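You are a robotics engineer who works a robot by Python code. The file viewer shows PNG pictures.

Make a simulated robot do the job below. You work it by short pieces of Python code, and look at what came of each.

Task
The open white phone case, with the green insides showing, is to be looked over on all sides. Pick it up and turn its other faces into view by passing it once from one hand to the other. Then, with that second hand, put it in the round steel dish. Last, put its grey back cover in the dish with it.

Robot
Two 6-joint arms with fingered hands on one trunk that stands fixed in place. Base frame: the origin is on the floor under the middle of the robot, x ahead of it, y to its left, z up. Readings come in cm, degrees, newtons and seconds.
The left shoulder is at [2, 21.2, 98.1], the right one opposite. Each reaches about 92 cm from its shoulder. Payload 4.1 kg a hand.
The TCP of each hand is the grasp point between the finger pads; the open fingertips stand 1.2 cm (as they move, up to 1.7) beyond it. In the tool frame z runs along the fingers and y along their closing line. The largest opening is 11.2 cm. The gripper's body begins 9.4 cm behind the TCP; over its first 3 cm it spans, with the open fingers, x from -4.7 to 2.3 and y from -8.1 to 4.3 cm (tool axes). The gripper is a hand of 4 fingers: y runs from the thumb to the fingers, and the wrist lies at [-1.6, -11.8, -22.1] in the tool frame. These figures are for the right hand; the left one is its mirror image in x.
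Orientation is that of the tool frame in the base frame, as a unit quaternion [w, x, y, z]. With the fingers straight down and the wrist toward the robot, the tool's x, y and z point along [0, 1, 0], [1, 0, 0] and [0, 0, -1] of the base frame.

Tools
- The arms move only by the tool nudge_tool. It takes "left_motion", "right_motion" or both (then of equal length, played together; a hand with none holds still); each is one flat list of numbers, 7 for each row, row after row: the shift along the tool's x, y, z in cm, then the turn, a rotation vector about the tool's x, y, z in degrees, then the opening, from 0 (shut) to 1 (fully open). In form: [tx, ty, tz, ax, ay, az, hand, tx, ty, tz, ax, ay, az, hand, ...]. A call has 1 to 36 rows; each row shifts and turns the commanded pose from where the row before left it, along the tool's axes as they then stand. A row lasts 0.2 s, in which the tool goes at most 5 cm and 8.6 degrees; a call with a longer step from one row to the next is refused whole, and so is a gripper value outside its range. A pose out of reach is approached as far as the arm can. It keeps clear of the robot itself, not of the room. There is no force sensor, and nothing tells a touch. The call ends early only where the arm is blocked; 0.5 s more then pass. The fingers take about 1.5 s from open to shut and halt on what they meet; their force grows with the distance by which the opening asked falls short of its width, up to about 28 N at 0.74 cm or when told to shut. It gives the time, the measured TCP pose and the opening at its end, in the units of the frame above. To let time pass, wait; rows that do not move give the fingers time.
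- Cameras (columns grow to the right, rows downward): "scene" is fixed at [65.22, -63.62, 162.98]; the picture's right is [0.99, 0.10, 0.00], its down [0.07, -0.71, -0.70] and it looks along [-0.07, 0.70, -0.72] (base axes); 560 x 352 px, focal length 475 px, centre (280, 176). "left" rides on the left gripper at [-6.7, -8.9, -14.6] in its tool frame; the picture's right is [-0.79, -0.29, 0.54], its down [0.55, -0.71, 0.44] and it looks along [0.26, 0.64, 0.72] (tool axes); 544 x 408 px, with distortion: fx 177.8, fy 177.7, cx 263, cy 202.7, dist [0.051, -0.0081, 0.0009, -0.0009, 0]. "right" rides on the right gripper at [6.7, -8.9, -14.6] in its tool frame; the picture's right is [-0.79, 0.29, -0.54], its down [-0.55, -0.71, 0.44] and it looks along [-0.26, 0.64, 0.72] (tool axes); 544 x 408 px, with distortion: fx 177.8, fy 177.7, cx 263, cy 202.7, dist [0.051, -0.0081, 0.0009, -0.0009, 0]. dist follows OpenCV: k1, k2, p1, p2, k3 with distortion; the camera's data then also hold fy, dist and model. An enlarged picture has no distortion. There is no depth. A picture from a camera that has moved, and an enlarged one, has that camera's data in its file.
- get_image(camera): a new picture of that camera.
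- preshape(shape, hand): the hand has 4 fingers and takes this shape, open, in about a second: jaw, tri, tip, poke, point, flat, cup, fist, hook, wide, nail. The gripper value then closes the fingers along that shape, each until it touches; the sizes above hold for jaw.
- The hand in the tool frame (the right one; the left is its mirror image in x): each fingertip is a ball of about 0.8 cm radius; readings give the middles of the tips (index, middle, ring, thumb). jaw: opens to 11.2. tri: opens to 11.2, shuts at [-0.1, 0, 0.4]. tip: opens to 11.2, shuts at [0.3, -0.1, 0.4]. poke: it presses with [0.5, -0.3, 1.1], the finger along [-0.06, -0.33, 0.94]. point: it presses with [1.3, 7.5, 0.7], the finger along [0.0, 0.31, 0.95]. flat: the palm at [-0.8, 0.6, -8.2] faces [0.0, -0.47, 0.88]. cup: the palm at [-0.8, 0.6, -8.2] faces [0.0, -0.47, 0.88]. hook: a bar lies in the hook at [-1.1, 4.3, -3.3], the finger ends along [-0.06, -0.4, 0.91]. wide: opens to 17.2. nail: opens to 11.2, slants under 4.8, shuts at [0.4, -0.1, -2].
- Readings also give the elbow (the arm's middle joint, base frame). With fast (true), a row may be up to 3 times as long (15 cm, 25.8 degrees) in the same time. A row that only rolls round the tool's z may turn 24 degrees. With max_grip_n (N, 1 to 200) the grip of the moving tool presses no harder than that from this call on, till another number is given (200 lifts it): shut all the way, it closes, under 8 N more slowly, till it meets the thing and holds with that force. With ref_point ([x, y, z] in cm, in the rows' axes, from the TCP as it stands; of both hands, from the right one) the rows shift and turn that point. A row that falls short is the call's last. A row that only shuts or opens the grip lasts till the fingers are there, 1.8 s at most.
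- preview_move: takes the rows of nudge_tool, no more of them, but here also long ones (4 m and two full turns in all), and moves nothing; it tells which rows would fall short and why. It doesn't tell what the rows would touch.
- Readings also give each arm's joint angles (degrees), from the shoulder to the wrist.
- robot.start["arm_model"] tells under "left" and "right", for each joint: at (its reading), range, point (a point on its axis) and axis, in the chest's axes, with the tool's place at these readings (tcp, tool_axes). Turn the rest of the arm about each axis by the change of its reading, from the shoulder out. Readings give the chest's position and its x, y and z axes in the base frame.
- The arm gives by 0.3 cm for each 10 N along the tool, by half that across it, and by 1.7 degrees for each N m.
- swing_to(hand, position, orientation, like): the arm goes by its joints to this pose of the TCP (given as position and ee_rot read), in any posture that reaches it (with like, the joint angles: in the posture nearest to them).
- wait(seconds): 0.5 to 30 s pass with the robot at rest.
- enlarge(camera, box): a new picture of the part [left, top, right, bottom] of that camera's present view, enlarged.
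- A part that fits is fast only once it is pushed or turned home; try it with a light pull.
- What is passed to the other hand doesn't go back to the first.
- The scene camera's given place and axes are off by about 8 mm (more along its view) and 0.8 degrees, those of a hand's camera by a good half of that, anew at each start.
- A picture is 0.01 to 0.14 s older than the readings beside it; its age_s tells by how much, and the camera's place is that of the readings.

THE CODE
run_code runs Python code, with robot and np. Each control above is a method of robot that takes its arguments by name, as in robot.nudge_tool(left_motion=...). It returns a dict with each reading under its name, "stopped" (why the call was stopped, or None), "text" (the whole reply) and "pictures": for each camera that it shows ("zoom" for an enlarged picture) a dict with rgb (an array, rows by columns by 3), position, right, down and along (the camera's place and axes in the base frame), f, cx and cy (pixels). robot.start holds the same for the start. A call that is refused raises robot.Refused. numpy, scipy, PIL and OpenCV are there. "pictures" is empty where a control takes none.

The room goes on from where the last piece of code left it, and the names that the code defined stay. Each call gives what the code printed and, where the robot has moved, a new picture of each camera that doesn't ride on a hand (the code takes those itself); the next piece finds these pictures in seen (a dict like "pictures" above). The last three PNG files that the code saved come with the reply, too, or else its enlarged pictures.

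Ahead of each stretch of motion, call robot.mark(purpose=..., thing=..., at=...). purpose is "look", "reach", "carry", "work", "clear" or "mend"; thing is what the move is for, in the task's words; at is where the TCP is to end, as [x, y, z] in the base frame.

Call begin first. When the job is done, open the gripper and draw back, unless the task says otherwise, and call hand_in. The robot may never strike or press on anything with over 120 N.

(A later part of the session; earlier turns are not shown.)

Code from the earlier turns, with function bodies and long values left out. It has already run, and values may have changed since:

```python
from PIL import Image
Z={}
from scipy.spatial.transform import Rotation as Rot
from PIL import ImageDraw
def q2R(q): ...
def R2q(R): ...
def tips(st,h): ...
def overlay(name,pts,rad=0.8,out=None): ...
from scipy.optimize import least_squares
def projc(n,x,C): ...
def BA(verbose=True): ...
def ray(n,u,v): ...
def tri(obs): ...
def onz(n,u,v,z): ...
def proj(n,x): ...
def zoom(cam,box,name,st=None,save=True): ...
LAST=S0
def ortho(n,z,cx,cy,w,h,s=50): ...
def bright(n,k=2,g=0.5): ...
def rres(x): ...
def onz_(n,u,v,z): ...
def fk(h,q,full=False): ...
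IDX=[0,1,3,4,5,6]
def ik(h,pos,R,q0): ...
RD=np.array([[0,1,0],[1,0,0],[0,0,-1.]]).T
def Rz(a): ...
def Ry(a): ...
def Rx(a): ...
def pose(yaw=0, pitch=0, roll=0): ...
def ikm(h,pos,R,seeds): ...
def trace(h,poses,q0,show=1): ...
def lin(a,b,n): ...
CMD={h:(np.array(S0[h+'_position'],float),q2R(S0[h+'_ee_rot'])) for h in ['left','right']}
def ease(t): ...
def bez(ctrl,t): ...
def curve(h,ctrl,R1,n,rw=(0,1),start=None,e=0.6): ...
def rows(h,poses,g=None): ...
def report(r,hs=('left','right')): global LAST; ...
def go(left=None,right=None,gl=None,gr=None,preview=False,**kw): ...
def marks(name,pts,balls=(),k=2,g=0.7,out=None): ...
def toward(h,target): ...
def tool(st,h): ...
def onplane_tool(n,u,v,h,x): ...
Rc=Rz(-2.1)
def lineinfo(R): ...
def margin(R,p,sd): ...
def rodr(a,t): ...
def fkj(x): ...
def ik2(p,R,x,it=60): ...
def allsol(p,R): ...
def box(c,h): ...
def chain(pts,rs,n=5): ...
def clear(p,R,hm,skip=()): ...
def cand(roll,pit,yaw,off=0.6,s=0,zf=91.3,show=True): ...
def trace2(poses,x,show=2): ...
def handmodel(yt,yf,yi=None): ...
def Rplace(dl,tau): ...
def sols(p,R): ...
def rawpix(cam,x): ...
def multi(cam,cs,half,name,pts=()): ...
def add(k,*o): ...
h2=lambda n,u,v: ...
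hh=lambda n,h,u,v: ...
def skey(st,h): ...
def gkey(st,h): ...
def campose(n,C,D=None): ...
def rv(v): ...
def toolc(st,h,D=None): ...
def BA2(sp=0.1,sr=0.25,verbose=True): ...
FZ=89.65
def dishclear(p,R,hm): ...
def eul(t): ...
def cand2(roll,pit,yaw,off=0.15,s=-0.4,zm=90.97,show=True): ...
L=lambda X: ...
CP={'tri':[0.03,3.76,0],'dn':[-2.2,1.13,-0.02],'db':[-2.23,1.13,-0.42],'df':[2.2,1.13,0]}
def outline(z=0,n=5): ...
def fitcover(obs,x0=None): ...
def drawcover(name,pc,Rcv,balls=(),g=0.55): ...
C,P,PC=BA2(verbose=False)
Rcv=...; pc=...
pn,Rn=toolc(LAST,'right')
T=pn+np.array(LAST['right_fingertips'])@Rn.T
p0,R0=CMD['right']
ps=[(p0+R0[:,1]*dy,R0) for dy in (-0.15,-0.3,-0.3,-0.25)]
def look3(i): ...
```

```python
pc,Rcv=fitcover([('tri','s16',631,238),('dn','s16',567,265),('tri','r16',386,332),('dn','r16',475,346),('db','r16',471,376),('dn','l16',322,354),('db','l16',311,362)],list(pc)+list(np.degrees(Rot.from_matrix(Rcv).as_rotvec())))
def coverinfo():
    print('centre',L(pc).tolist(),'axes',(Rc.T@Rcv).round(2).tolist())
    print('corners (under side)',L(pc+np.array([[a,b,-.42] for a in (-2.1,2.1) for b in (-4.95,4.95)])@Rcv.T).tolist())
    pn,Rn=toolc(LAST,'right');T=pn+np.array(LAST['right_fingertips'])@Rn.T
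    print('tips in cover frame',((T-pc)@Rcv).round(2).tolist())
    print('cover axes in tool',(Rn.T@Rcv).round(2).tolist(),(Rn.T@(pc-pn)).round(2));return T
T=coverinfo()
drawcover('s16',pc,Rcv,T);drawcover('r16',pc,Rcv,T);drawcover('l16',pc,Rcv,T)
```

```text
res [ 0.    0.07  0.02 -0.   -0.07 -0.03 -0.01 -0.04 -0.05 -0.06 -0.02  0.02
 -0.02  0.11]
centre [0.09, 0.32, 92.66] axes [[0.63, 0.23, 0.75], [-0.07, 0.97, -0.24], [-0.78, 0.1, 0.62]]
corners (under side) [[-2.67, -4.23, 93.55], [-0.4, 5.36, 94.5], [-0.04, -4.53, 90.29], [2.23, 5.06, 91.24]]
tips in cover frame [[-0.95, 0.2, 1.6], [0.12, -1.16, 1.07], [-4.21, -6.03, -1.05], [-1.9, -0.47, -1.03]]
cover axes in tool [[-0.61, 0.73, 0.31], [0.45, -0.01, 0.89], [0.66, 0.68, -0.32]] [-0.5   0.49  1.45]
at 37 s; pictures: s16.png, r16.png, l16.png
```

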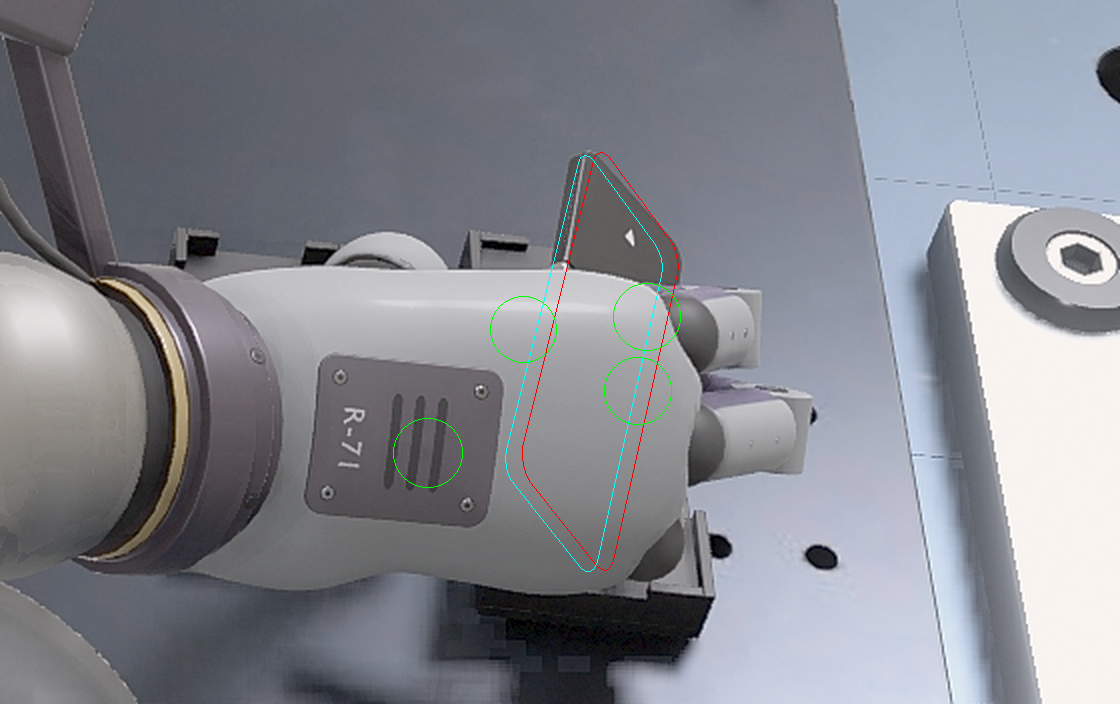

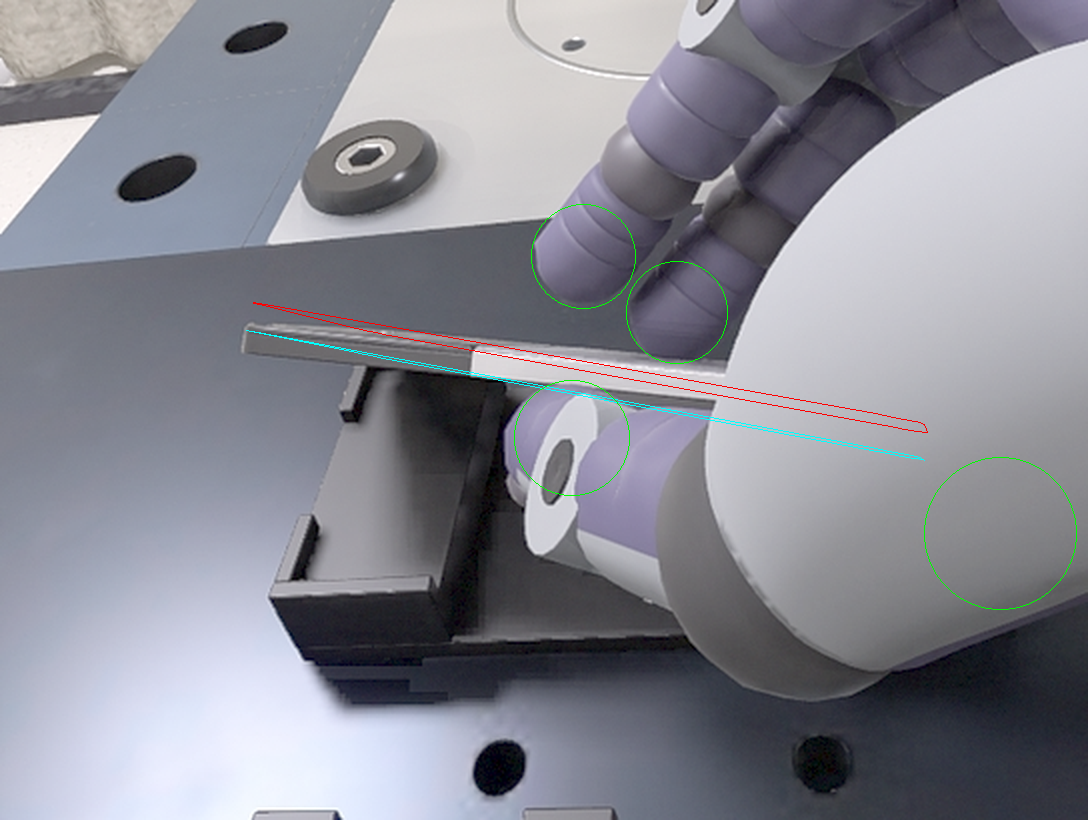

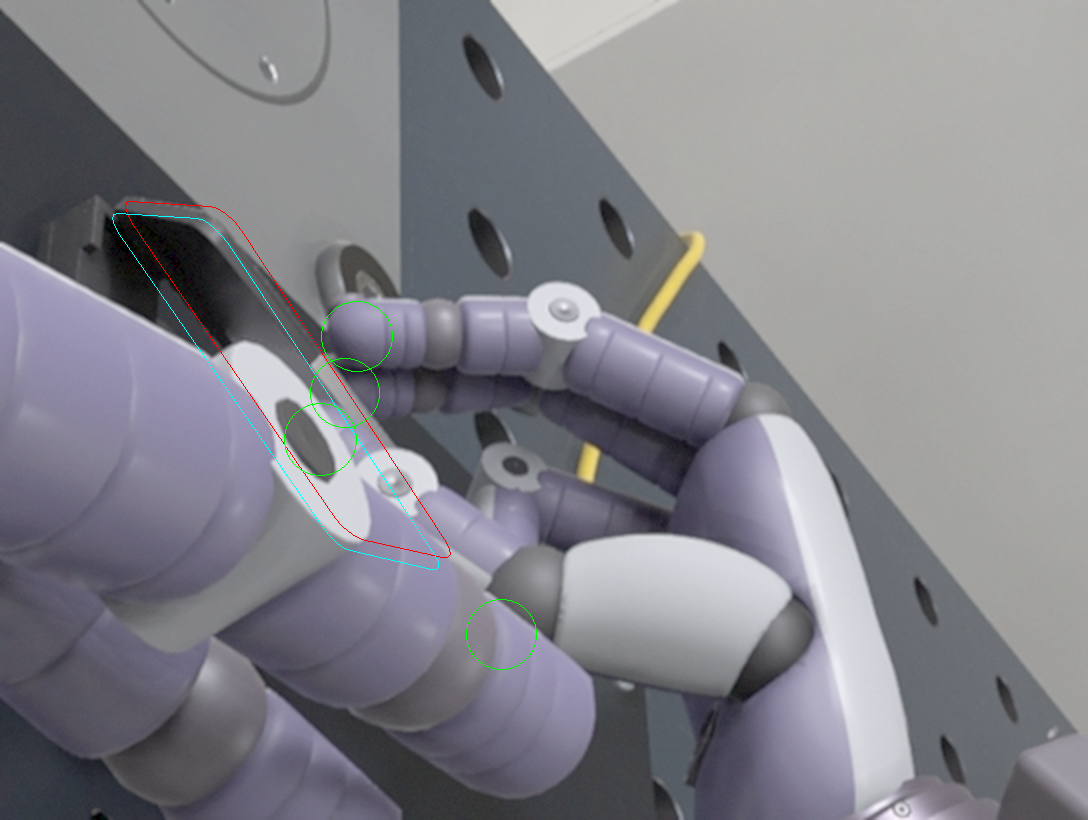

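```python
p0,R0=CMD['right']
ps=[(p0+R0[:,1]*dy+[0,0,dz],R0) for dy,dz in [(0.12,-0.1),(0.25,-0.22),(0.37,-0.33),(0.45,-0.42),(0.45,-0.42)]]
r=go(right=ps,gr=[0.085,0.05,0.02,0.0,0.0],max_grip_n=6)
look3(17)
```

```text
right 5 rows, max step 0.16 0.0
t 38.7 stopped None
right [86.19, -3.42, 93.53] err [ 0.04 -0.17  0.11] [-0.3 -0.1  0.2] w 0.84 tri tips [[0.68, 1.2, 0.38], [-1.06, 1.26, 0.41], [-2.72, -2.27, -5.47], [0.01, -1.14, 0.29]] q [-11.4, 76.7, 0.0, 21.6, 6.7, 21.3, 24.3]
[[0.94, 0.03, 94.04], [0.98, -1.15, 92.75], [-4.31, -5.44, 94.58], [-1.31, 0.1, 93.11]]
at 39 s; pictures: scene, r17.png, l17.png, s17.png
```

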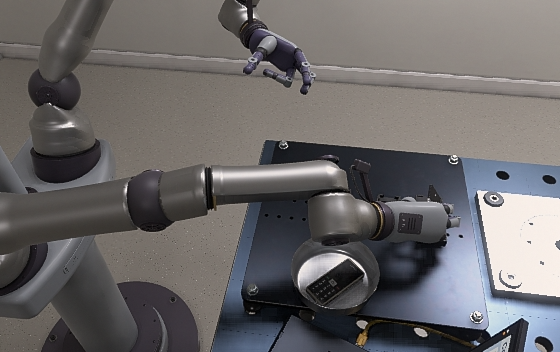

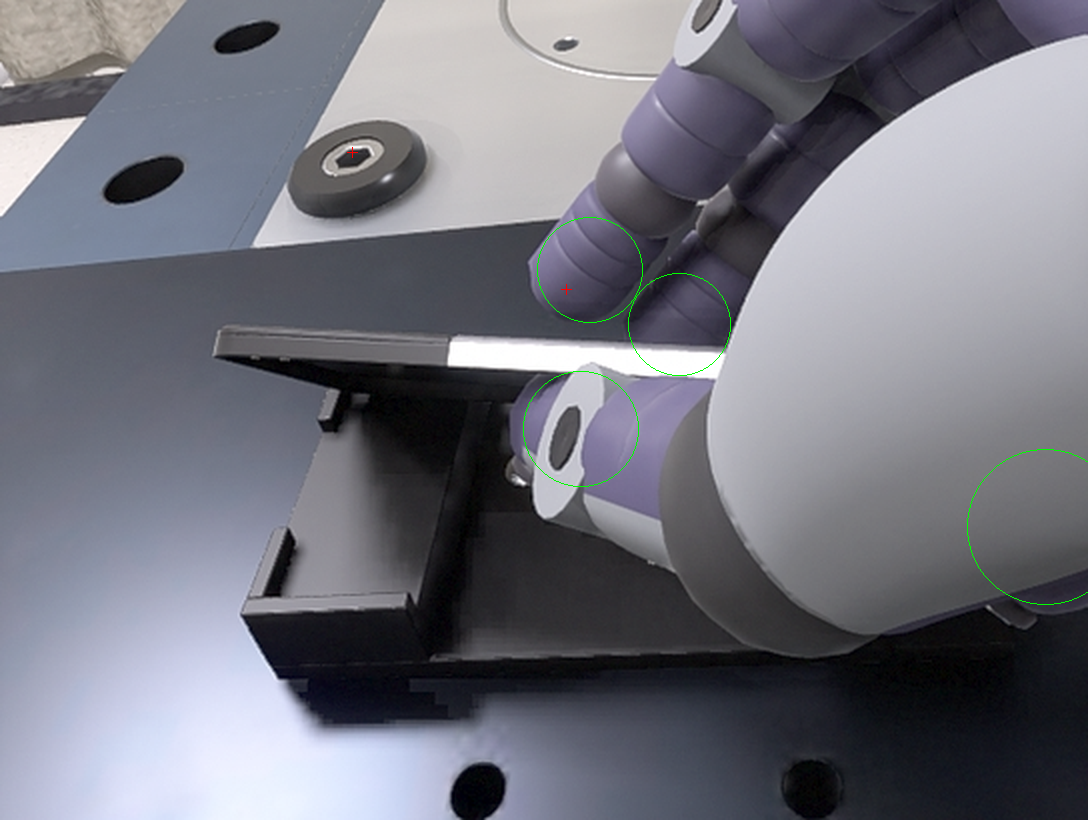

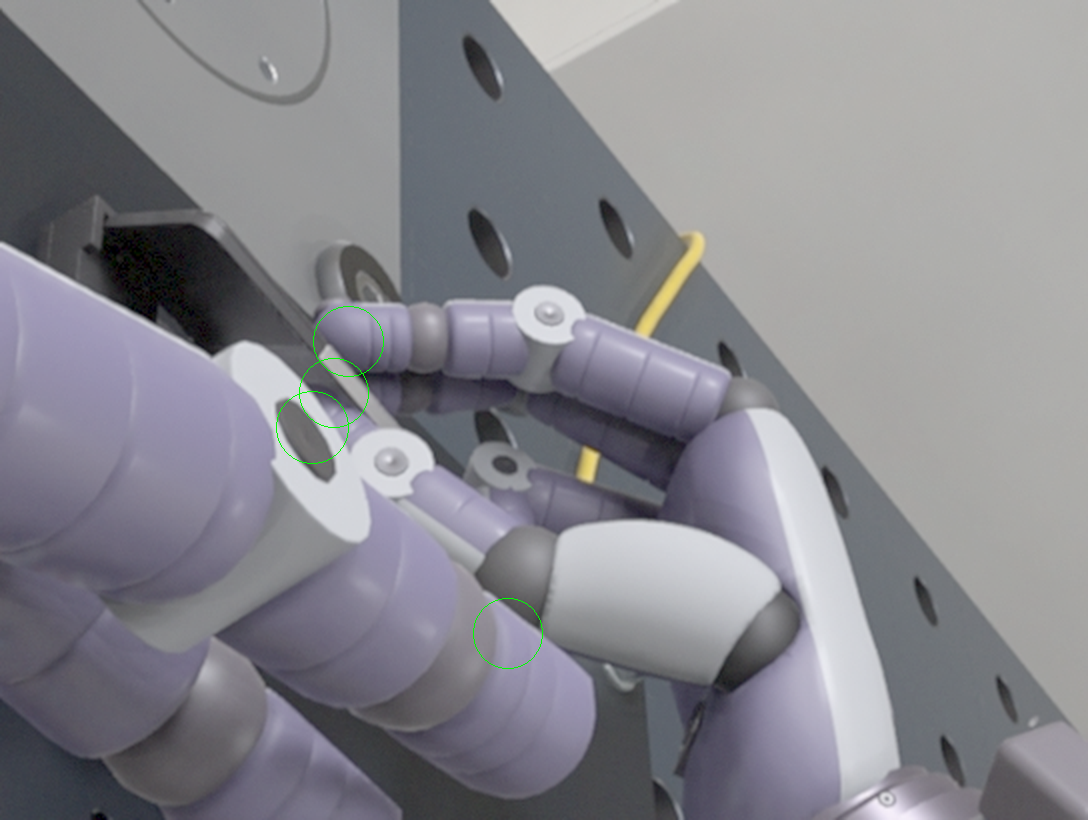

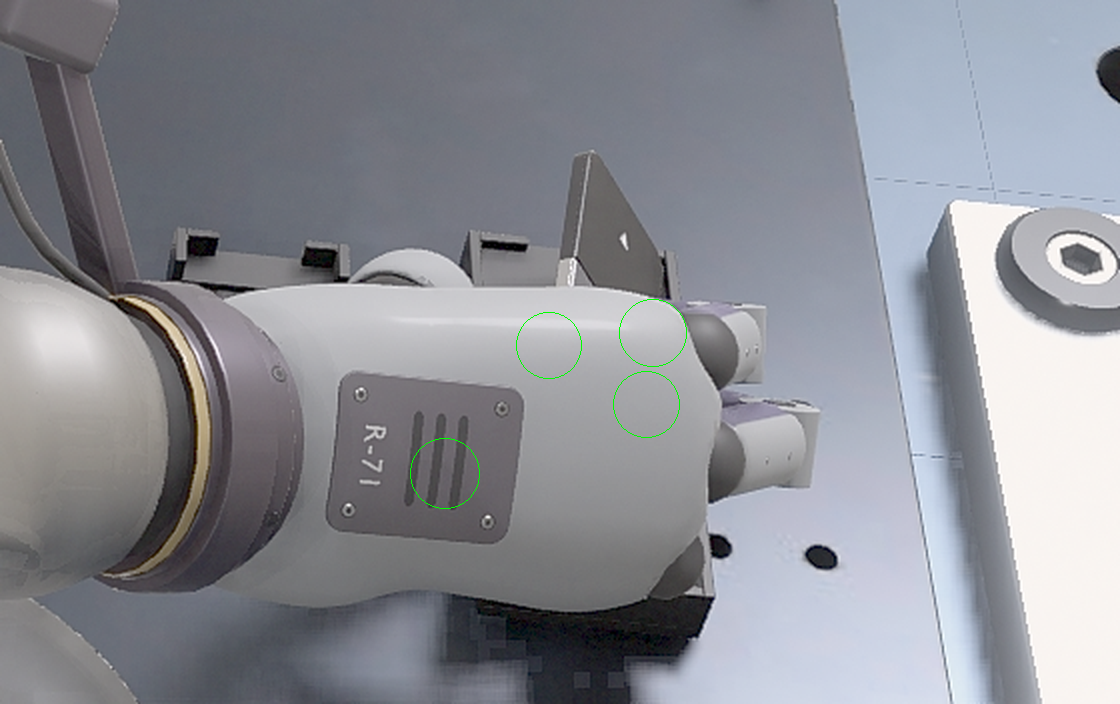

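```python
EDG={'nt':([-2.2,-4.4,-.02],[-2.2,4.4,-.02]),'nb':([-2.23,-4.4,-.42],[-2.23,4.4,-.42]),'et':([-1.6,5.1,0],[1.6,5.1,0]),'eb':([-1.6,5.1,-.42],[1.6,5.1,-.42]),
     'ft':([2.2,-4.4,-.02],[2.2,4.4,-.02]),'fb':([2.23,-4.4,-.42],[2.23,4.4,-.42]),'wt':([-1.6,-5.1,0],[1.6,-5.1,0])}
def fitcover(obs,x0=None):
    def f(x):
        R=rv(x[3:]);r=[]
        for k,n,u,v in obs:
            if k in CP:
                uv,w=projc(n,x[:3]+R@np.array(CP[k]),C);r+=list((uv-[u/2,v/2])*w/Z[n]['f'])
            else:
                a,b=[x[:3]+R@np.array(q) for q in EDG[k]];o,d=ray(n,u/2,v/2);m=np.cross(b-a,d);r.append((a-o)@m/np.linalg.norm(m))
        return r
    s=least_squares(f,x0 if x0 is not None else list(pc)+list(np.degrees(Rot.from_matrix(Rcv).as_rotvec())));print('res',np.round(s.fun,2));return s.x[:3],rv(s.x[3:])
k=gkey(LAST,'right');print(k,PC.get(k))
pc,Rcv=fitcover([('tri','s17',625,241),('dn','s17',573,259),('db','s17',560,261),('nb','s17',571,165),('dn','r17',450,337),('db','r17',448,367),('nb','r17',225,357),('nb','r17',715,378),('nt','r17',235,326),('nt','r17',715,347),('dn','l17',328,347),('db','l17',317,356),('et','l17',150,211),('et','s17',625,198)])
T=coverinfo()
drawcover('s17',pc,Rcv,T);drawcover('r17',pc,Rcv,T);drawcover('l17',pc,Rcv,T)
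```

```text
14 None
res [ 0.01 -0.01  0.04 -0.04 -0.04 -0.01  0.01  0.04 -0.01  0.   -0.02 -0.03
  0.01  0.02 -0.01 -0.04 -0.04 -0.01  0.07  0.03  0.03]
centre [0.25, 0.31, 92.94] axes [[0.6, 0.16, 0.78], [-0.1, 0.99, -0.12], [-0.79, -0.0, 0.61]]
corners (under side) [[-2.12, -4.32, 94.36], [-0.57, 5.46, 94.33], [0.41, -4.73, 91.04], [1.96, 5.05, 91.0]]
tips in cover frame [[-0.42, -0.18, 1.25], [0.73, -1.33, 0.64], [-3.49, -6.4, -1.86], [-1.05, -0.45, -1.08]]
cover axes in tool [[-0.64, 0.67, 0.38], [0.43, -0.1, 0.9], [0.64, 0.74, -0.22]] [0.05 0.24 1.06]
at 39 s; pictures: s17.png, r17.png, l17.png
```

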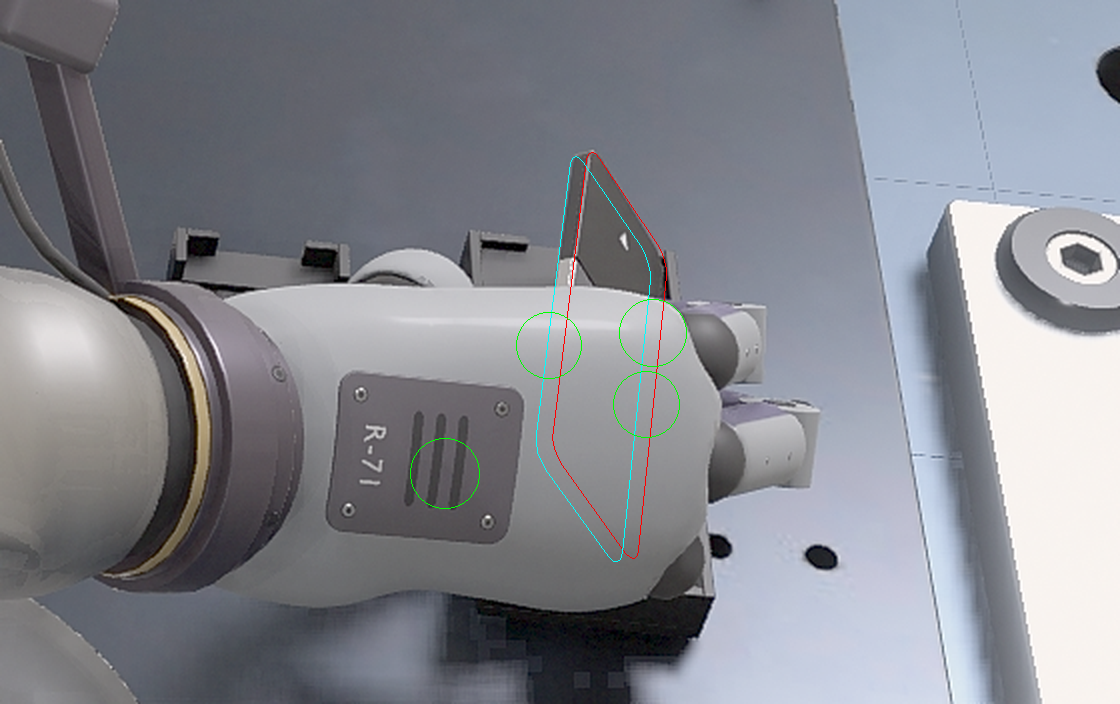

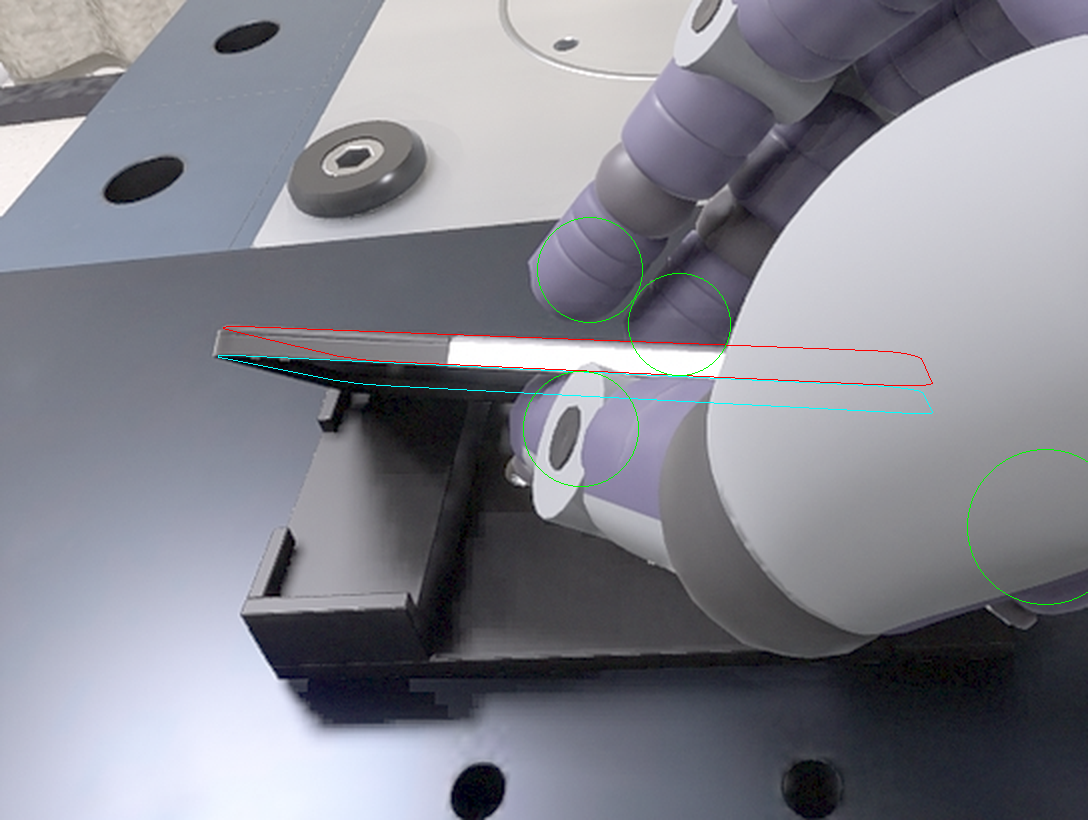

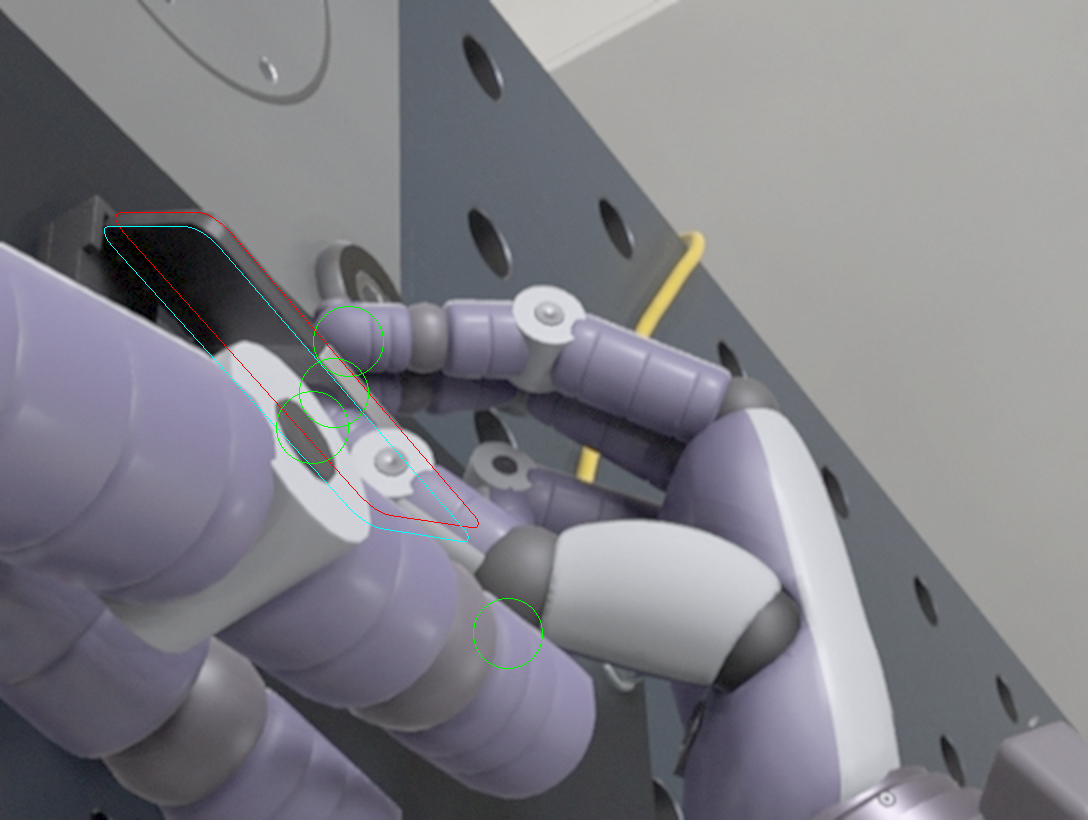

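```python
p0,R0=CMD['right']
robot.mark(purpose='carry',thing='grey back cover',at=[67.0,-17.0,92.5])
ps=[(p0+[dx,0,dz],R0) for dx,dz in [(0,.1),(-.05,.4),(-.15,.9),(-.3,1.5),(-.5,2.1),(-.7,2.6)]]
r=go(right=ps,gr=0.0,max_grip_n=12)
look3(18)
```

```text
right 6 rows, max step 0.63 0.0
t 40.4 stopped None
right [85.45, -3.34, 96.02] err [-0.   -0.09 -0.  ] [-0.2  0.   0.1] w 0.54 tri tips [[0.72, 0.88, 0.29], [-1.09, 0.81, 0.19], [-2.81, -2.4, -6.3], [0.11, -0.65, 0.25]] q [-12.3, 71.8, 0.0, 28.2, 4.9, 19.5, 26.4]
[[-0.13, 0.13, 96.55], [-0.26, -1.15, 95.26], [-5.45, -5.99, 97.51], [-1.6, 0.07, 95.8]]
at 40 s; pictures: scene, r18.png, l18.png, s18.png
```

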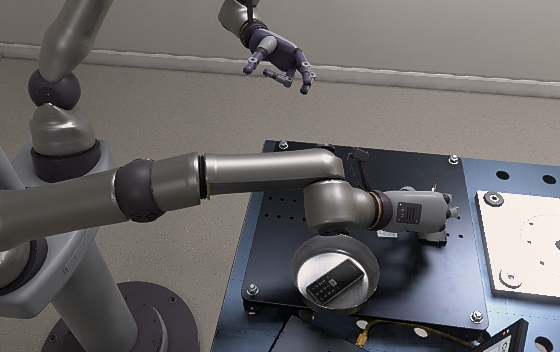

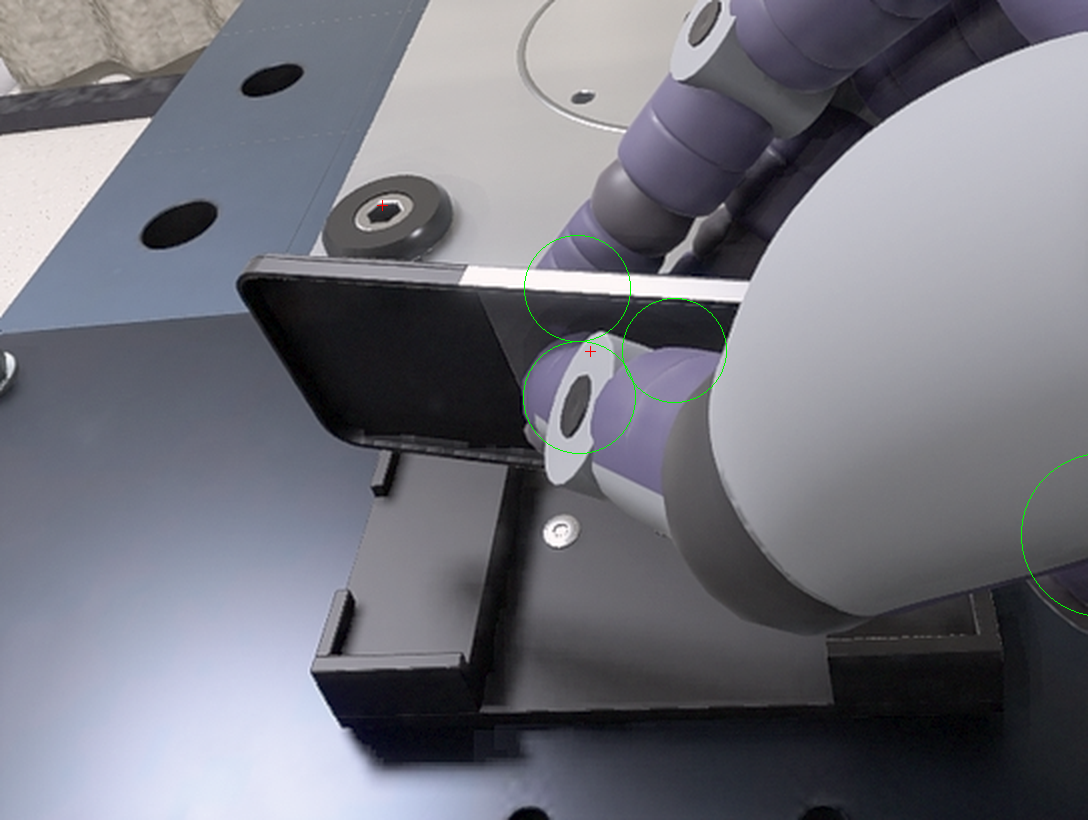

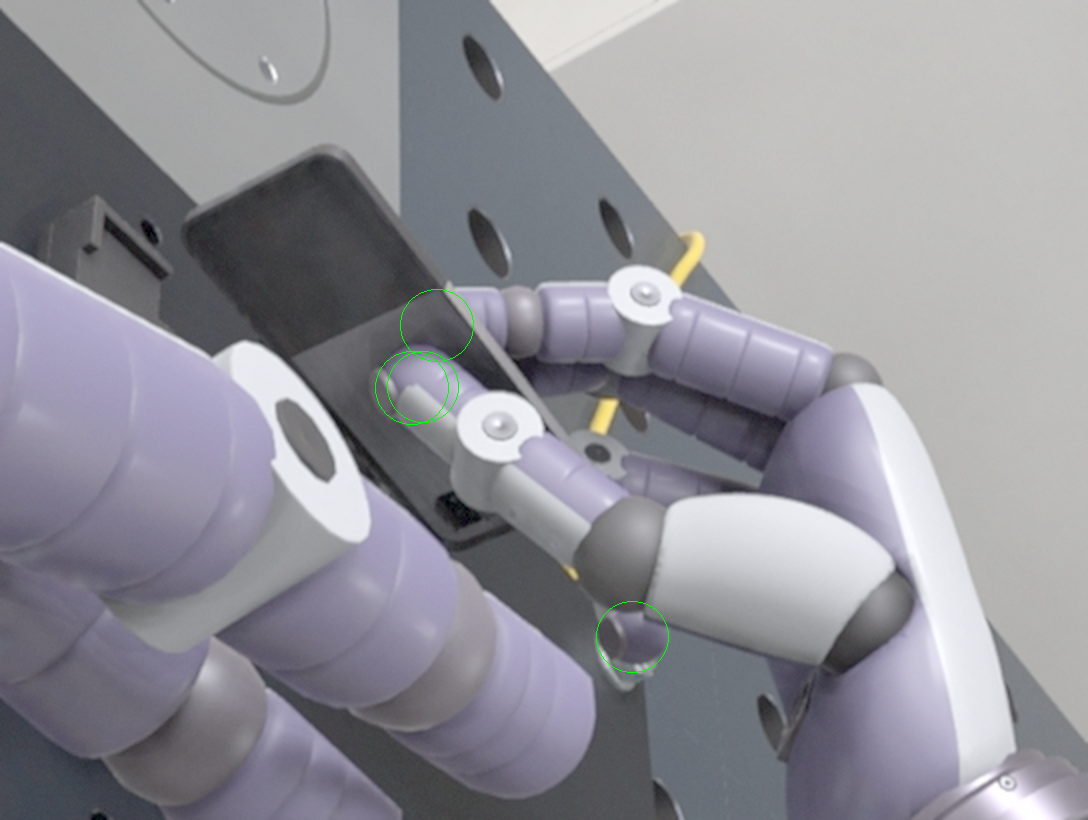

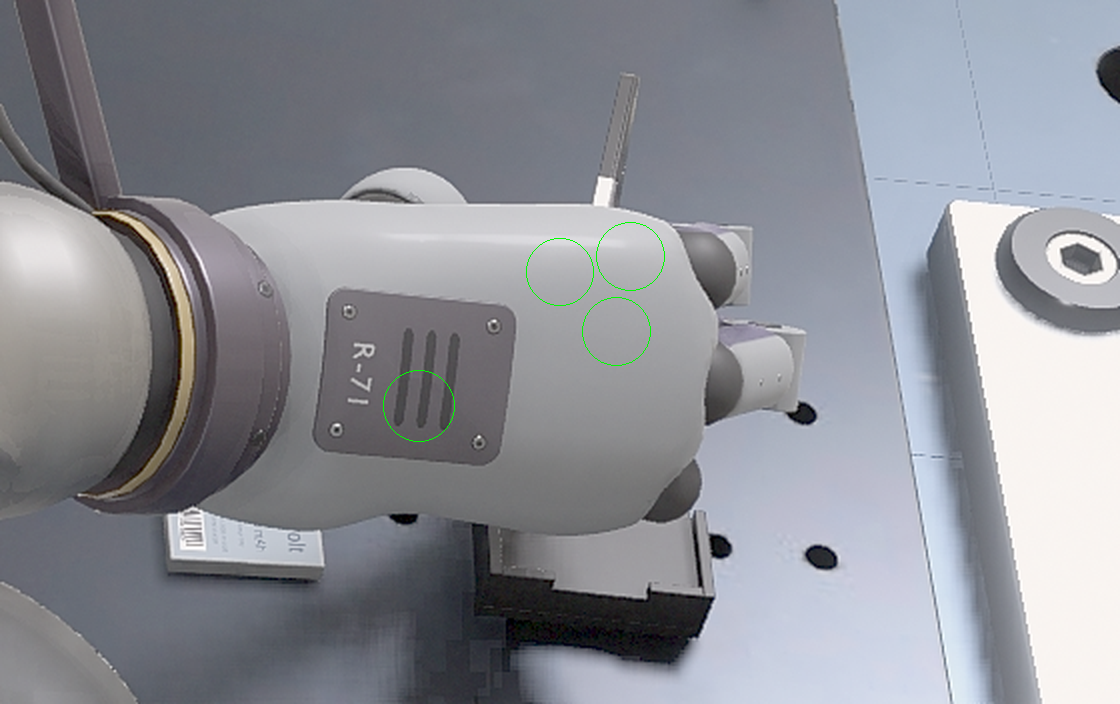

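```python
pc,Rcv=fitcover([('dn','s18',614,177),('db','s18',597,177),('nb','s18',620,80),('nt','s18',637,82),('dn','r18',467,265),('db','r18',460,286),('nb','r18',265,276),('nb','r18',735,303),('nt','r18',275,254),('nt','r18',745,281),('eb','r18',278,355),('fb','r18',420,456),('fb','r18',530,467),('dn','l18',450,283),('db','l18',445,290),('eb','l18',250,184)],[86,-3,95.5,0,75,-10])
T=coverinfo()
drawcover('r18',pc,Rcv,T);drawcover('l18',pc,Rcv,T)
pn,Rn=toolc(LAST,'right');cH=Rn.T@(pc-pn);RH=Rn.T@Rcv
zoom('scene',[280,228,395,322],'s18d')
Image.fromarray(ortho('s18d',91.0,68.4,-18.3,17,17,55)).save('o_dish.png')
```

```text
res [-0.01  0.07 -0.02 -0.03  0.04  0.03 -0.02 -0.03 -0.08 -0.05 -0.1  -0.02
 -0.05 -0.01  0.03 -0.04  0.02 -0.13 -0.01 -0.07  0.06  0.13]
centre [-0.7, 0.29, 95.5] axes [[0.09, 0.23, 0.97], [-0.04, 0.97, -0.22], [-1.0, -0.02, 0.09]]
corners (under side) [[-2.42, -4.35, 97.65], [-0.17, 5.29, 97.46], [-2.05, -4.52, 93.47], [0.2, 5.12, 93.28]]
tips in cover frame [[-0.98, -0.05, 0.69], [0.33, -1.3, 0.73], [-2.17, -7.23, -3.01], [-0.37, -0.42, -0.79]]
cover axes in tool [[-0.76, 0.65, -0.06], [-0.11, -0.04, 0.99], [0.64, 0.76, 0.1]] [0.05 0.08 0.89]
at 40 s; pictures: l18.png, s18d.png, o_dish.png
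```

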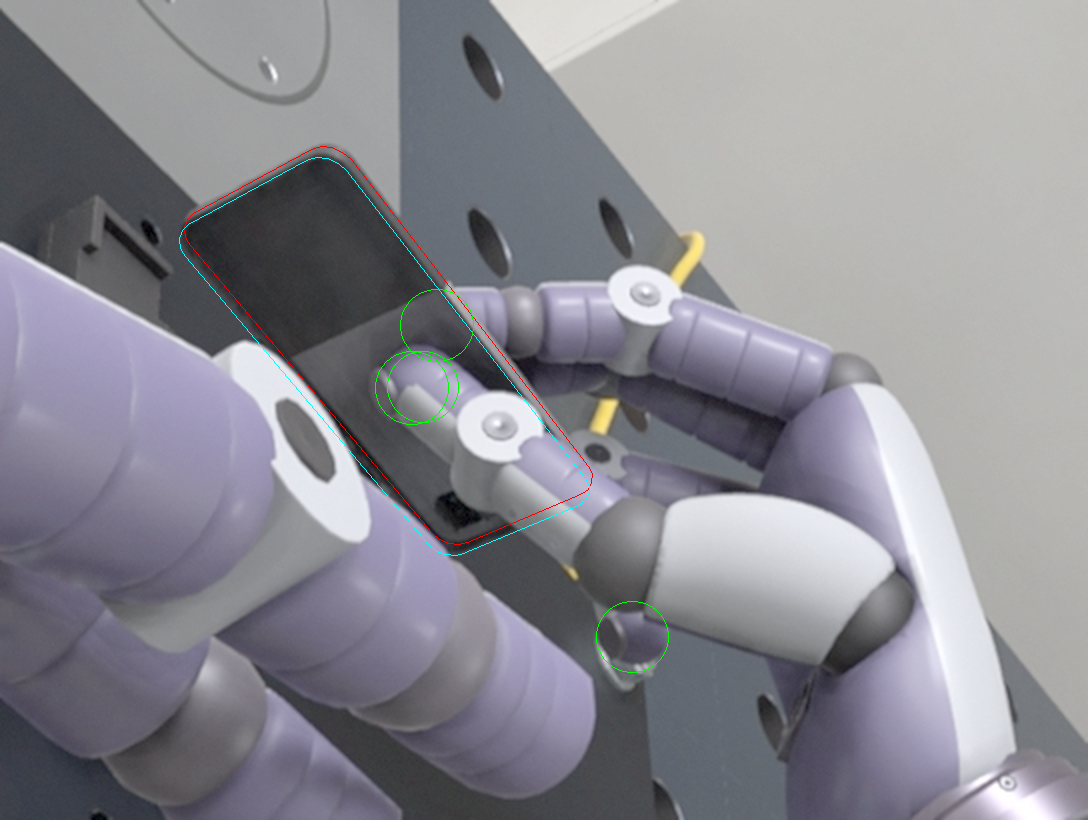

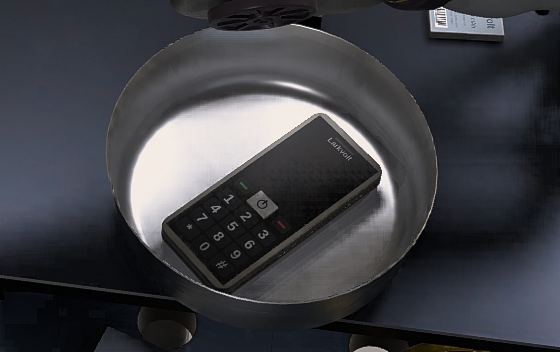

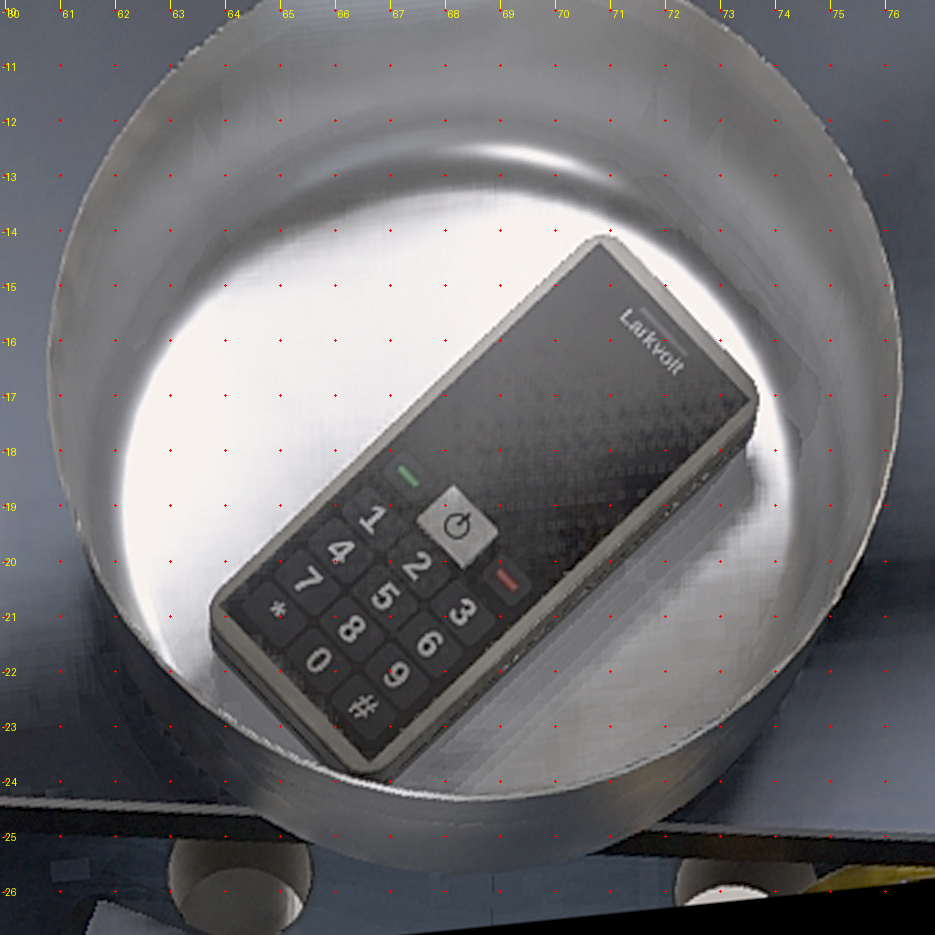

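```python
rim2={'s18d':[(107,150),(437,185),(285,304),(140,70),(385,65),(170,268),(400,262),(120,215),(340,37)]}
f=lambda x:[np.hypot(*(onz_(n,u,v,93.63)[:2]-x[:2]))-x[2] for n in rim2 for u,v in rim2[n]]
s=least_squares(f,[68,-18,7.4]);print(s.x.round(2),np.round(s.fun,2));DISH=np.array([s.x[0],s.x[1],93.63,7.45])
uN=np.array([-1,1,0])/2**.5;uA=np.array([1,1,0])/2**.5;D0=np.array([DISH[0],DISH[1],FZ])
DL=lambda X:np.stack([(X-D0)@uN,(X-D0)@uA,(X-D0)[...,2]],-1).round(2)
print('case NW edge',DL(np.array([[64,-20.5,91],[70.5,-14.2,91]])),'button',DL(np.array([68.25,-19.35,91])))
def handshut(w=0):
    t=w/2
    return {'thumb':chain([(0,-.75-t,.3),(0,-2.7-.56*t,-1.9),(0,-4.3-.15*t,-5.0),(0,-3.3,-8)],[.8,.9,1.15,1.8]),
     'middle':chain([(-1.1,.85+t,.35),(-1.1,2.3+.8*t,-1.1),(-1.1,4.6+.5*t,-3.5),(-1.1,3.4,-8.5)],[.8,.75,.9,1.0]),
     'index':chain([(.72,.85+t,.35),(.8,1.8+.8*t,-1.2),(.9,3.3+.5*t,-3.7),(.9,3.4,-8.3)],[.8,.75,.9,1.0]),
     'ring':chain([(-2.75,-2.2,-4.5),(-3,-.2,-4.3),(-3.2,2.7,-3.9),(-3.3,2.8,-8.5)],[.75,.72,.95,1.0]),
     'palm':chain([(-3.0,2,-10),(-2.8,-5,-13),(-1.6,-8.5,-17.5),(-1.6,-11.8,-22.1),(-1.6,-15,-26)],[1.7,2.2,4.2,4.6,4.6])}
def caseclear(p,R,hm):
    out={}
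    for k,a in hm.items():
        X=DL(p+a[:,:3]@R.T);d=np.abs(X-[-0.7,-.25,.68])-[2.2,5.1,.68];d=np.linalg.norm(np.maximum(d,0),axis=1)-a[:,3];out[k]=round(float(d.min()),2)
    return out
def planplace(roll,pit,lat):
    R=pose(-45,pit,roll);n=R@RH[:,2];R=Rz(-45-np.degrees(np.arctan2(n[1],n[0])))@R;n=R@RH[:,2]
    up=np.array([0,0,1.])-n*n[2];up/=np.linalg.norm(up)
    pin=np.array([-0.1,0.05,0.3]);pin_c=RH.T@(pin-cH)      # pinch point in the cover frame
    X=D0+uN*lat+up*(2.23-pin_c[0])+uA*pin_c[1]
    p=X-R@pin
    print('tilt',round(np.degrees(np.arcsin(n[2])),1),'long axis slope',round(np.degrees(np.arcsin((R@RH[:,1])[2])),1),'TCP',p.round(2),DL(p),'pin',pin_c.round(2))
    print('  rim',dishclear(p,R,handshut()),'case',caseclear(p,R,handshut()))
    O=DL(p+(cH+outline(0)@RH.T)@R.T);i=O[:,2].argmin();print('  lowest corner',O[i],'max r',np.hypot(O[:,0],O[:,1]).max().round(2))
    return p,R
for a in [(35,-9,4.2),(40,-9,4.2),(35,-12,4.3),(30,-9,4.2)]: planplace(*a)
pP,RPl=planplace(36,-9,4.2)
p0,R0=CMD['right'];hv=pP+[0,0,6.0]
ps=curve('right',[p0+[-4,-1,4],hv+[2,1,3],hv],RPl,13)
x=trace2(ps+lin(ps[-1],(pP,RPl),3),np.array(LAST['right_joint angles'])[IDX],1)
print([round(float((p+(cH+outline(0)@RH.T)@R.T)[:,2].min()),1) for p,R in ps])
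r=go(right=ps+lin(ps[-1],(pP,RPl),3),preview=True)
```

```text
[ 68.4 -18.3   7.5] [-0.05 -0.04 -0.03 -0.05  0.03 -0.    0.02  0.1   0.03]
case NW edge [[ 1.56 -4.67  1.35]
 [ 1.42  4.38  1.35]] button [-0.63 -0.85  1.35]
tilt -15.9 long axis slope -13.9 TCP [ 65.46 -16.26  92.35] [ 3.52 -0.63  2.7 ] pin [-0.26 -0.54 -0.08]
  rim {'thumb': (0.53, 1.78), 'middle': (2.33, 0.86), 'index': (3.99, 1.89), 'ring': (0.19, 2.67), 'palm': (3.31, 7.08)} case {'thumb': 2.25, 'middle': 0.16, 'index': 0.96, 'ring': 1.32, 'palm': 6.5}
  lowest corner [ 4.45  3.95 -1.17] max r 6.58
tilt -15.8 long axis slope -9.0 TCP [ 65.44 -16.27  92.34] [ 3.53 -0.66  2.69] pin [-0.26 -0.54 -0.08]
  rim {'thumb': (0.42, 1.79), 'middle': (1.78, 0.8), 'index': (3.87, 1.95), 'ring': (-0.29, 2.24), 'palm': (2.84, 6.34)} case {'thumb': 2.26, 'middle': 0.09, 'index': 1.0, 'ring': 0.91, 'palm': 6.13}
  lowest corner [ 4.34  4.03 -0.78] max r 6.57
tilt -18.9 long axis slope -13.7 TCP [ 65.49 -16.29  92.31] [ 3.48 -0.63  2.66] pin [-0.26 -0.54 -0.08]
  rim {'thumb': (0.7, 1.78), 'middle': (2.11, 0.79), 'index': (4.03, 1.81), 'ring': (0.24, 2.48), 'palm': (3.11, 6.88)} case {'thumb': 2.22, 'middle': 0.06, 'index': 0.88, 'ring': 1.13, 'palm': 6.32}
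  lowest corner [ 4.61  3.95 -1.16] max r 6.59
tilt -15.9 long axis slope -18.8 TCP [ 65.49 -16.24  92.36] [ 3.52 -0.61  2.71] pin [-0.26 -0.54 -0.08]
  rim {'thumb': (0.63, 1.77), 'middle': (2.76, 0.93), 'index': (3.97, 1.83), 'ring': (0.67, 3.09), 'palm': (3.84, 7.77)} case {'thumb': 2.25, 'middle': 0.23, 'index': 0.93, 'ring': 1.73, 'palm': 6.89}
  lowest corner [ 4.56  3.6  -1.54] max r 6.56
tilt -15.9 long axis slope -12.9 TCP [ 65.46 -16.26  92.35] [ 3.52 -0.64  2.7 ] pin [-0.26 -0.54 -0.08]
  rim {'thumb': (0.51, 1.78), 'middle': (2.23, 0.85), 'index': (3.99, 1.91), 'ring': (0.09, 2.59), 'palm': (3.21, 6.94)} case {'thumb': 2.25, 'middle': 0.15, 'index': 0.97, 'ring': 1.24, 'palm': 6.43}
  lowest corner [ 4.43  4.02 -1.09] max r 6.57
    0 [84.9 -3.4 96.5] [-13  69  35  -2  16  35] 0.0 2.25 8
    1 [84.  -3.8 97.1] [-14  64  46 -15  11  49] 0.0 1.16 15
    2 [82.6 -4.6 97.9] [-12  59  61 -50   4  85] 0.27 0.06 36
    3 [80.7 -5.7 98.6] [  -5   54   70 -128    1  161] 0.0 0.62 78
    4 [78.5 -7.2 99.2] [  -6   49   78 -123    4  159] 0.0 0.97 8
    5 [76.  -8.9 99.6] [  -6   44   86 -120    7  157] 0.0 1.27 8
    6 [ 73.4 -10.7  99.9] [  -6   39   92 -115   10  155] 0.0 1.52 7
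    7 [ 71.1 -12.4 100. ] [  -6   35   98 -111   12  153] 0.0 1.73 6
    8 [ 69.  -13.8  99.8] [  -7   32  103 -106   14  150] 0.0 1.92 5
    9 [ 67.5 -14.9  99.5] [  -7   30  106 -101   17  147] 0.0 2.11 5
    10 [ 66.4 -15.7  99.1] [ -8  29 107 -96  19 145] 0.0 2.29 5
    11 [ 65.8 -16.1  98.7] [ -9  29 108 -92  21 143] 0.0 2.47 4
    12 [ 65.5 -16.3  98.4] [-10  29 108 -88  22 141] 0.0 2.63 4
    13 [ 65.5 -16.3  96.4] [ -8  30 110 -97  21 149] 0.0 2.61 9
    14 [ 65.5 -16.3  94.4] [  -6   31  111 -106   21  157] 0.0 2.67 9
    15 [ 65.5 -16.3  92.4] [  -4   33  111 -115   20  165] 0.0 2.81 9
  end [  -4   33  111 -115   20  165] max step 78 min sv 0.06 max err 0.27
[93.7, 94.2, 94.9, 95.5, 96.1, 96.4, 96.6, 96.6, 96.3, 96.0, 95.5, 95.0, 94.6]
right 16 rows, max step 3.12 3.46
right hand would fall short: row 3, 4, 5, 6, 7 (row 3: the arm can't take that pose from this posture; short by 0.6 cm and 1.0 degrees; another posture of the arm reaches the last pose)
right fingertips at the last pose, as now bent (base frame): [[66.5, -16.4, 92.5], [65.4, -17.3, 91.4], [59.9, -19.2, 96.2], [65.2, -15.8, 92.4]]
at 40 s; pictures: scene
```

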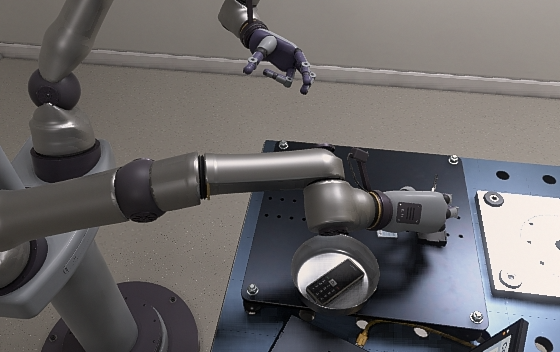

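```python
def eulers(R):
    M=R@RD.T;a=Rot.from_matrix(M).as_euler('ZYX',degrees=True);return np.array([a[0],-a[1],a[2]])
pP,RPl=planplace(22,-11,4.15)
e0=eulers(R0);e1=eulers(RPl);print(e0.round(1),e1.round(1))
hv=pP+[0,0,6.8]
def mk(wy,wp,wr,n=14):
    out=[]
    for t in np.linspace(0,1,n+1)[1:]:
        u=0.4*ease(t)+0.6*t
        a=[np.clip((t-w[0])/(w[1]-w[0]),0,1) for w in (wy,wp,wr)];a=np.array([0.4*ease(x)+0.6*x for x in a])
        out.append((bez([p0,p0+[-5,-1.5,4],hv+[3,2,2.5],hv],u),pose(*(e0+(e1-e0)*a))))
    return out
for wy,wp,wr in [((.3,1),(0,.5),(0,.8)),((.4,1),(0,.45),(0.1,.9)),((.45,1),(0,.4),(0,.6)),((.3,1),(0,.4),(0.2,1)),((.5,1),(0,.5),(0.2,.8))]:
    ps=mk(wy,wp,wr);print(wy,wp,wr,np.round(rows('right',ps)[1:],1))
    x=trace2([(p0,R0)]+ps+lin(ps[-1],(pP,RPl),4),np.array(LAST['right_joint angles'])[IDX],0)
```

```text
tilt -17.8 long axis slope -26.4 TCP [ 65.62 -16.31  92.34] [ 3.38 -0.56  2.69] pin [-0.26 -0.54 -0.08]
  rim {'thumb': (0.98, 1.76), 'middle': (3.28, 1.01), 'index': (4.07, 1.68), 'ring': (1.5, 3.6), 'palm': (4.64, 8.61)} case {'thumb': 2.13, 'middle': 0.24, 'index': 0.75, 'ring': 2.24, 'palm': 7.4}
  lowest corner [ 4.73  2.97 -2.06] max r 6.42
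[-17.3  12.   49. ] [-43.7 -11.   22. ]
(0.3, 1) (0, 0.5) (0, 0.8) [2.5 4.9]
  end [-12  37  98 -65  32 113] max step 11 min sv 2.14 max err 0.0
(0.4, 1) (0, 0.45) (0.1, 0.9) [2.5 4.9]
  end [-12  37  98 -65  32 113] max step 13 min sv 2.25 max err 0.0
(0.45, 1) (0, 0.4) (0, 0.6) [2.5 6.1]
  end [-12  37  98 -65  32 113] max step 20 min sv 0.87 max err 1.5
(0.3, 1) (0, 0.4) (0.2, 1) [2.5 5.1]
  end [-12  37  98 -65  32 113] max step 12 min sv 2.18 max err 0.0
(0.5, 1) (0, 0.5) (0.2, 0.8) [2.5 4.9]
  end [-12  37  98 -65  32 113] max step 11 min sv 2.53 max err 0.0
at 40 s; pictures: none, as the robot has not moved
```

```python
pP,RPl=planplace(25,-10,4.15);e1=eulers(RPl);hv=pP+[0,0,6.3]
ps=mk((.4,1),(0,.5),(0.15,.85),13)
x=trace2([(p0,R0)]+ps+lin(ps[-1],(pP,RPl),4),np.array(LAST['right_joint angles'])[IDX],0)
print([round(float((p+(cH+outline(0)@RH.T)@R.T)[:,2].min()),1) for p,R in ps])
r=go(right=ps+lin(ps[-1],(pP,RPl),4),preview=True)
if 'every row is in reach' in r['text']:
    robot.mark(purpose='carry',thing='grey back cover',at=[float(x) for x in pP])
    r=go(right=ps)
    pn,Rn=tool(LAST,'right');pc=pn+Rn@cH;Rcv=Rn@RH;T=tips(LAST,'right')
    zoom('right',[170,170,360,340],'r19');drawcover('r19',pc,Rcv,T,0.7)
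    zoom('left',[245,200,320,280],'l19');drawcover('l19',pc,Rcv,T,0.7)
    zoom('scene',[270,195,395,320],'s19');drawcover('s19',pc,Rcv,T,0.7)
```

```text
tilt -16.8 long axis slope -23.6 TCP [ 65.57 -16.29  92.35] [ 3.42 -0.58  2.7 ] pin [-0.26 -0.54 -0.08]
  rim {'thumb': (0.85, 1.76), 'middle': (3.1, 0.98), 'index': (4.04, 1.74), 'ring': (1.19, 3.43), 'palm': (4.35, 8.33)} case {'thumb': 2.16, 'middle': 0.25, 'index': 0.81, 'ring': 2.07, 'palm': 7.23}
  lowest corner [ 4.64  3.22 -1.88] max r 6.47
  end [-11  36 102 -75  28 123] max step 11 min sv 2.53 max err 0.0
[93.8, 94.5, 95.0, 95.5, 95.8, 96.0, 96.1, 95.9, 95.6, 95.3, 94.8, 94.4, 94.1]
right 17 rows, max step 2.7 4.73
every row is in reach
right fingertips at the last pose, as now bent (base frame): [[66.6, -16.4, 92.3], [65.4, -17.5, 91.5], [60.8, -19.0, 97.3], [65.2, -15.8, 92.4]]
right 13 rows, max step 2.7 4.73
t 43.4 stopped None
right [65.57, -16.39, 98.85] err [-0.  -0.1  0.2] [-0.1 -0.2  0.1] w 0.24 tri tips [[0.72, 0.88, 0.29], [-1.08, 0.79, 0.34], [-2.81, -2.4, -6.3], [0.03, -0.65, 0.22]] q [-15.1, 32.7, 0.0, 94.6, -57.9, 35.7, 106.7]
at 43 s; pictures: scene, r19.png, l19.png, s19.png
```

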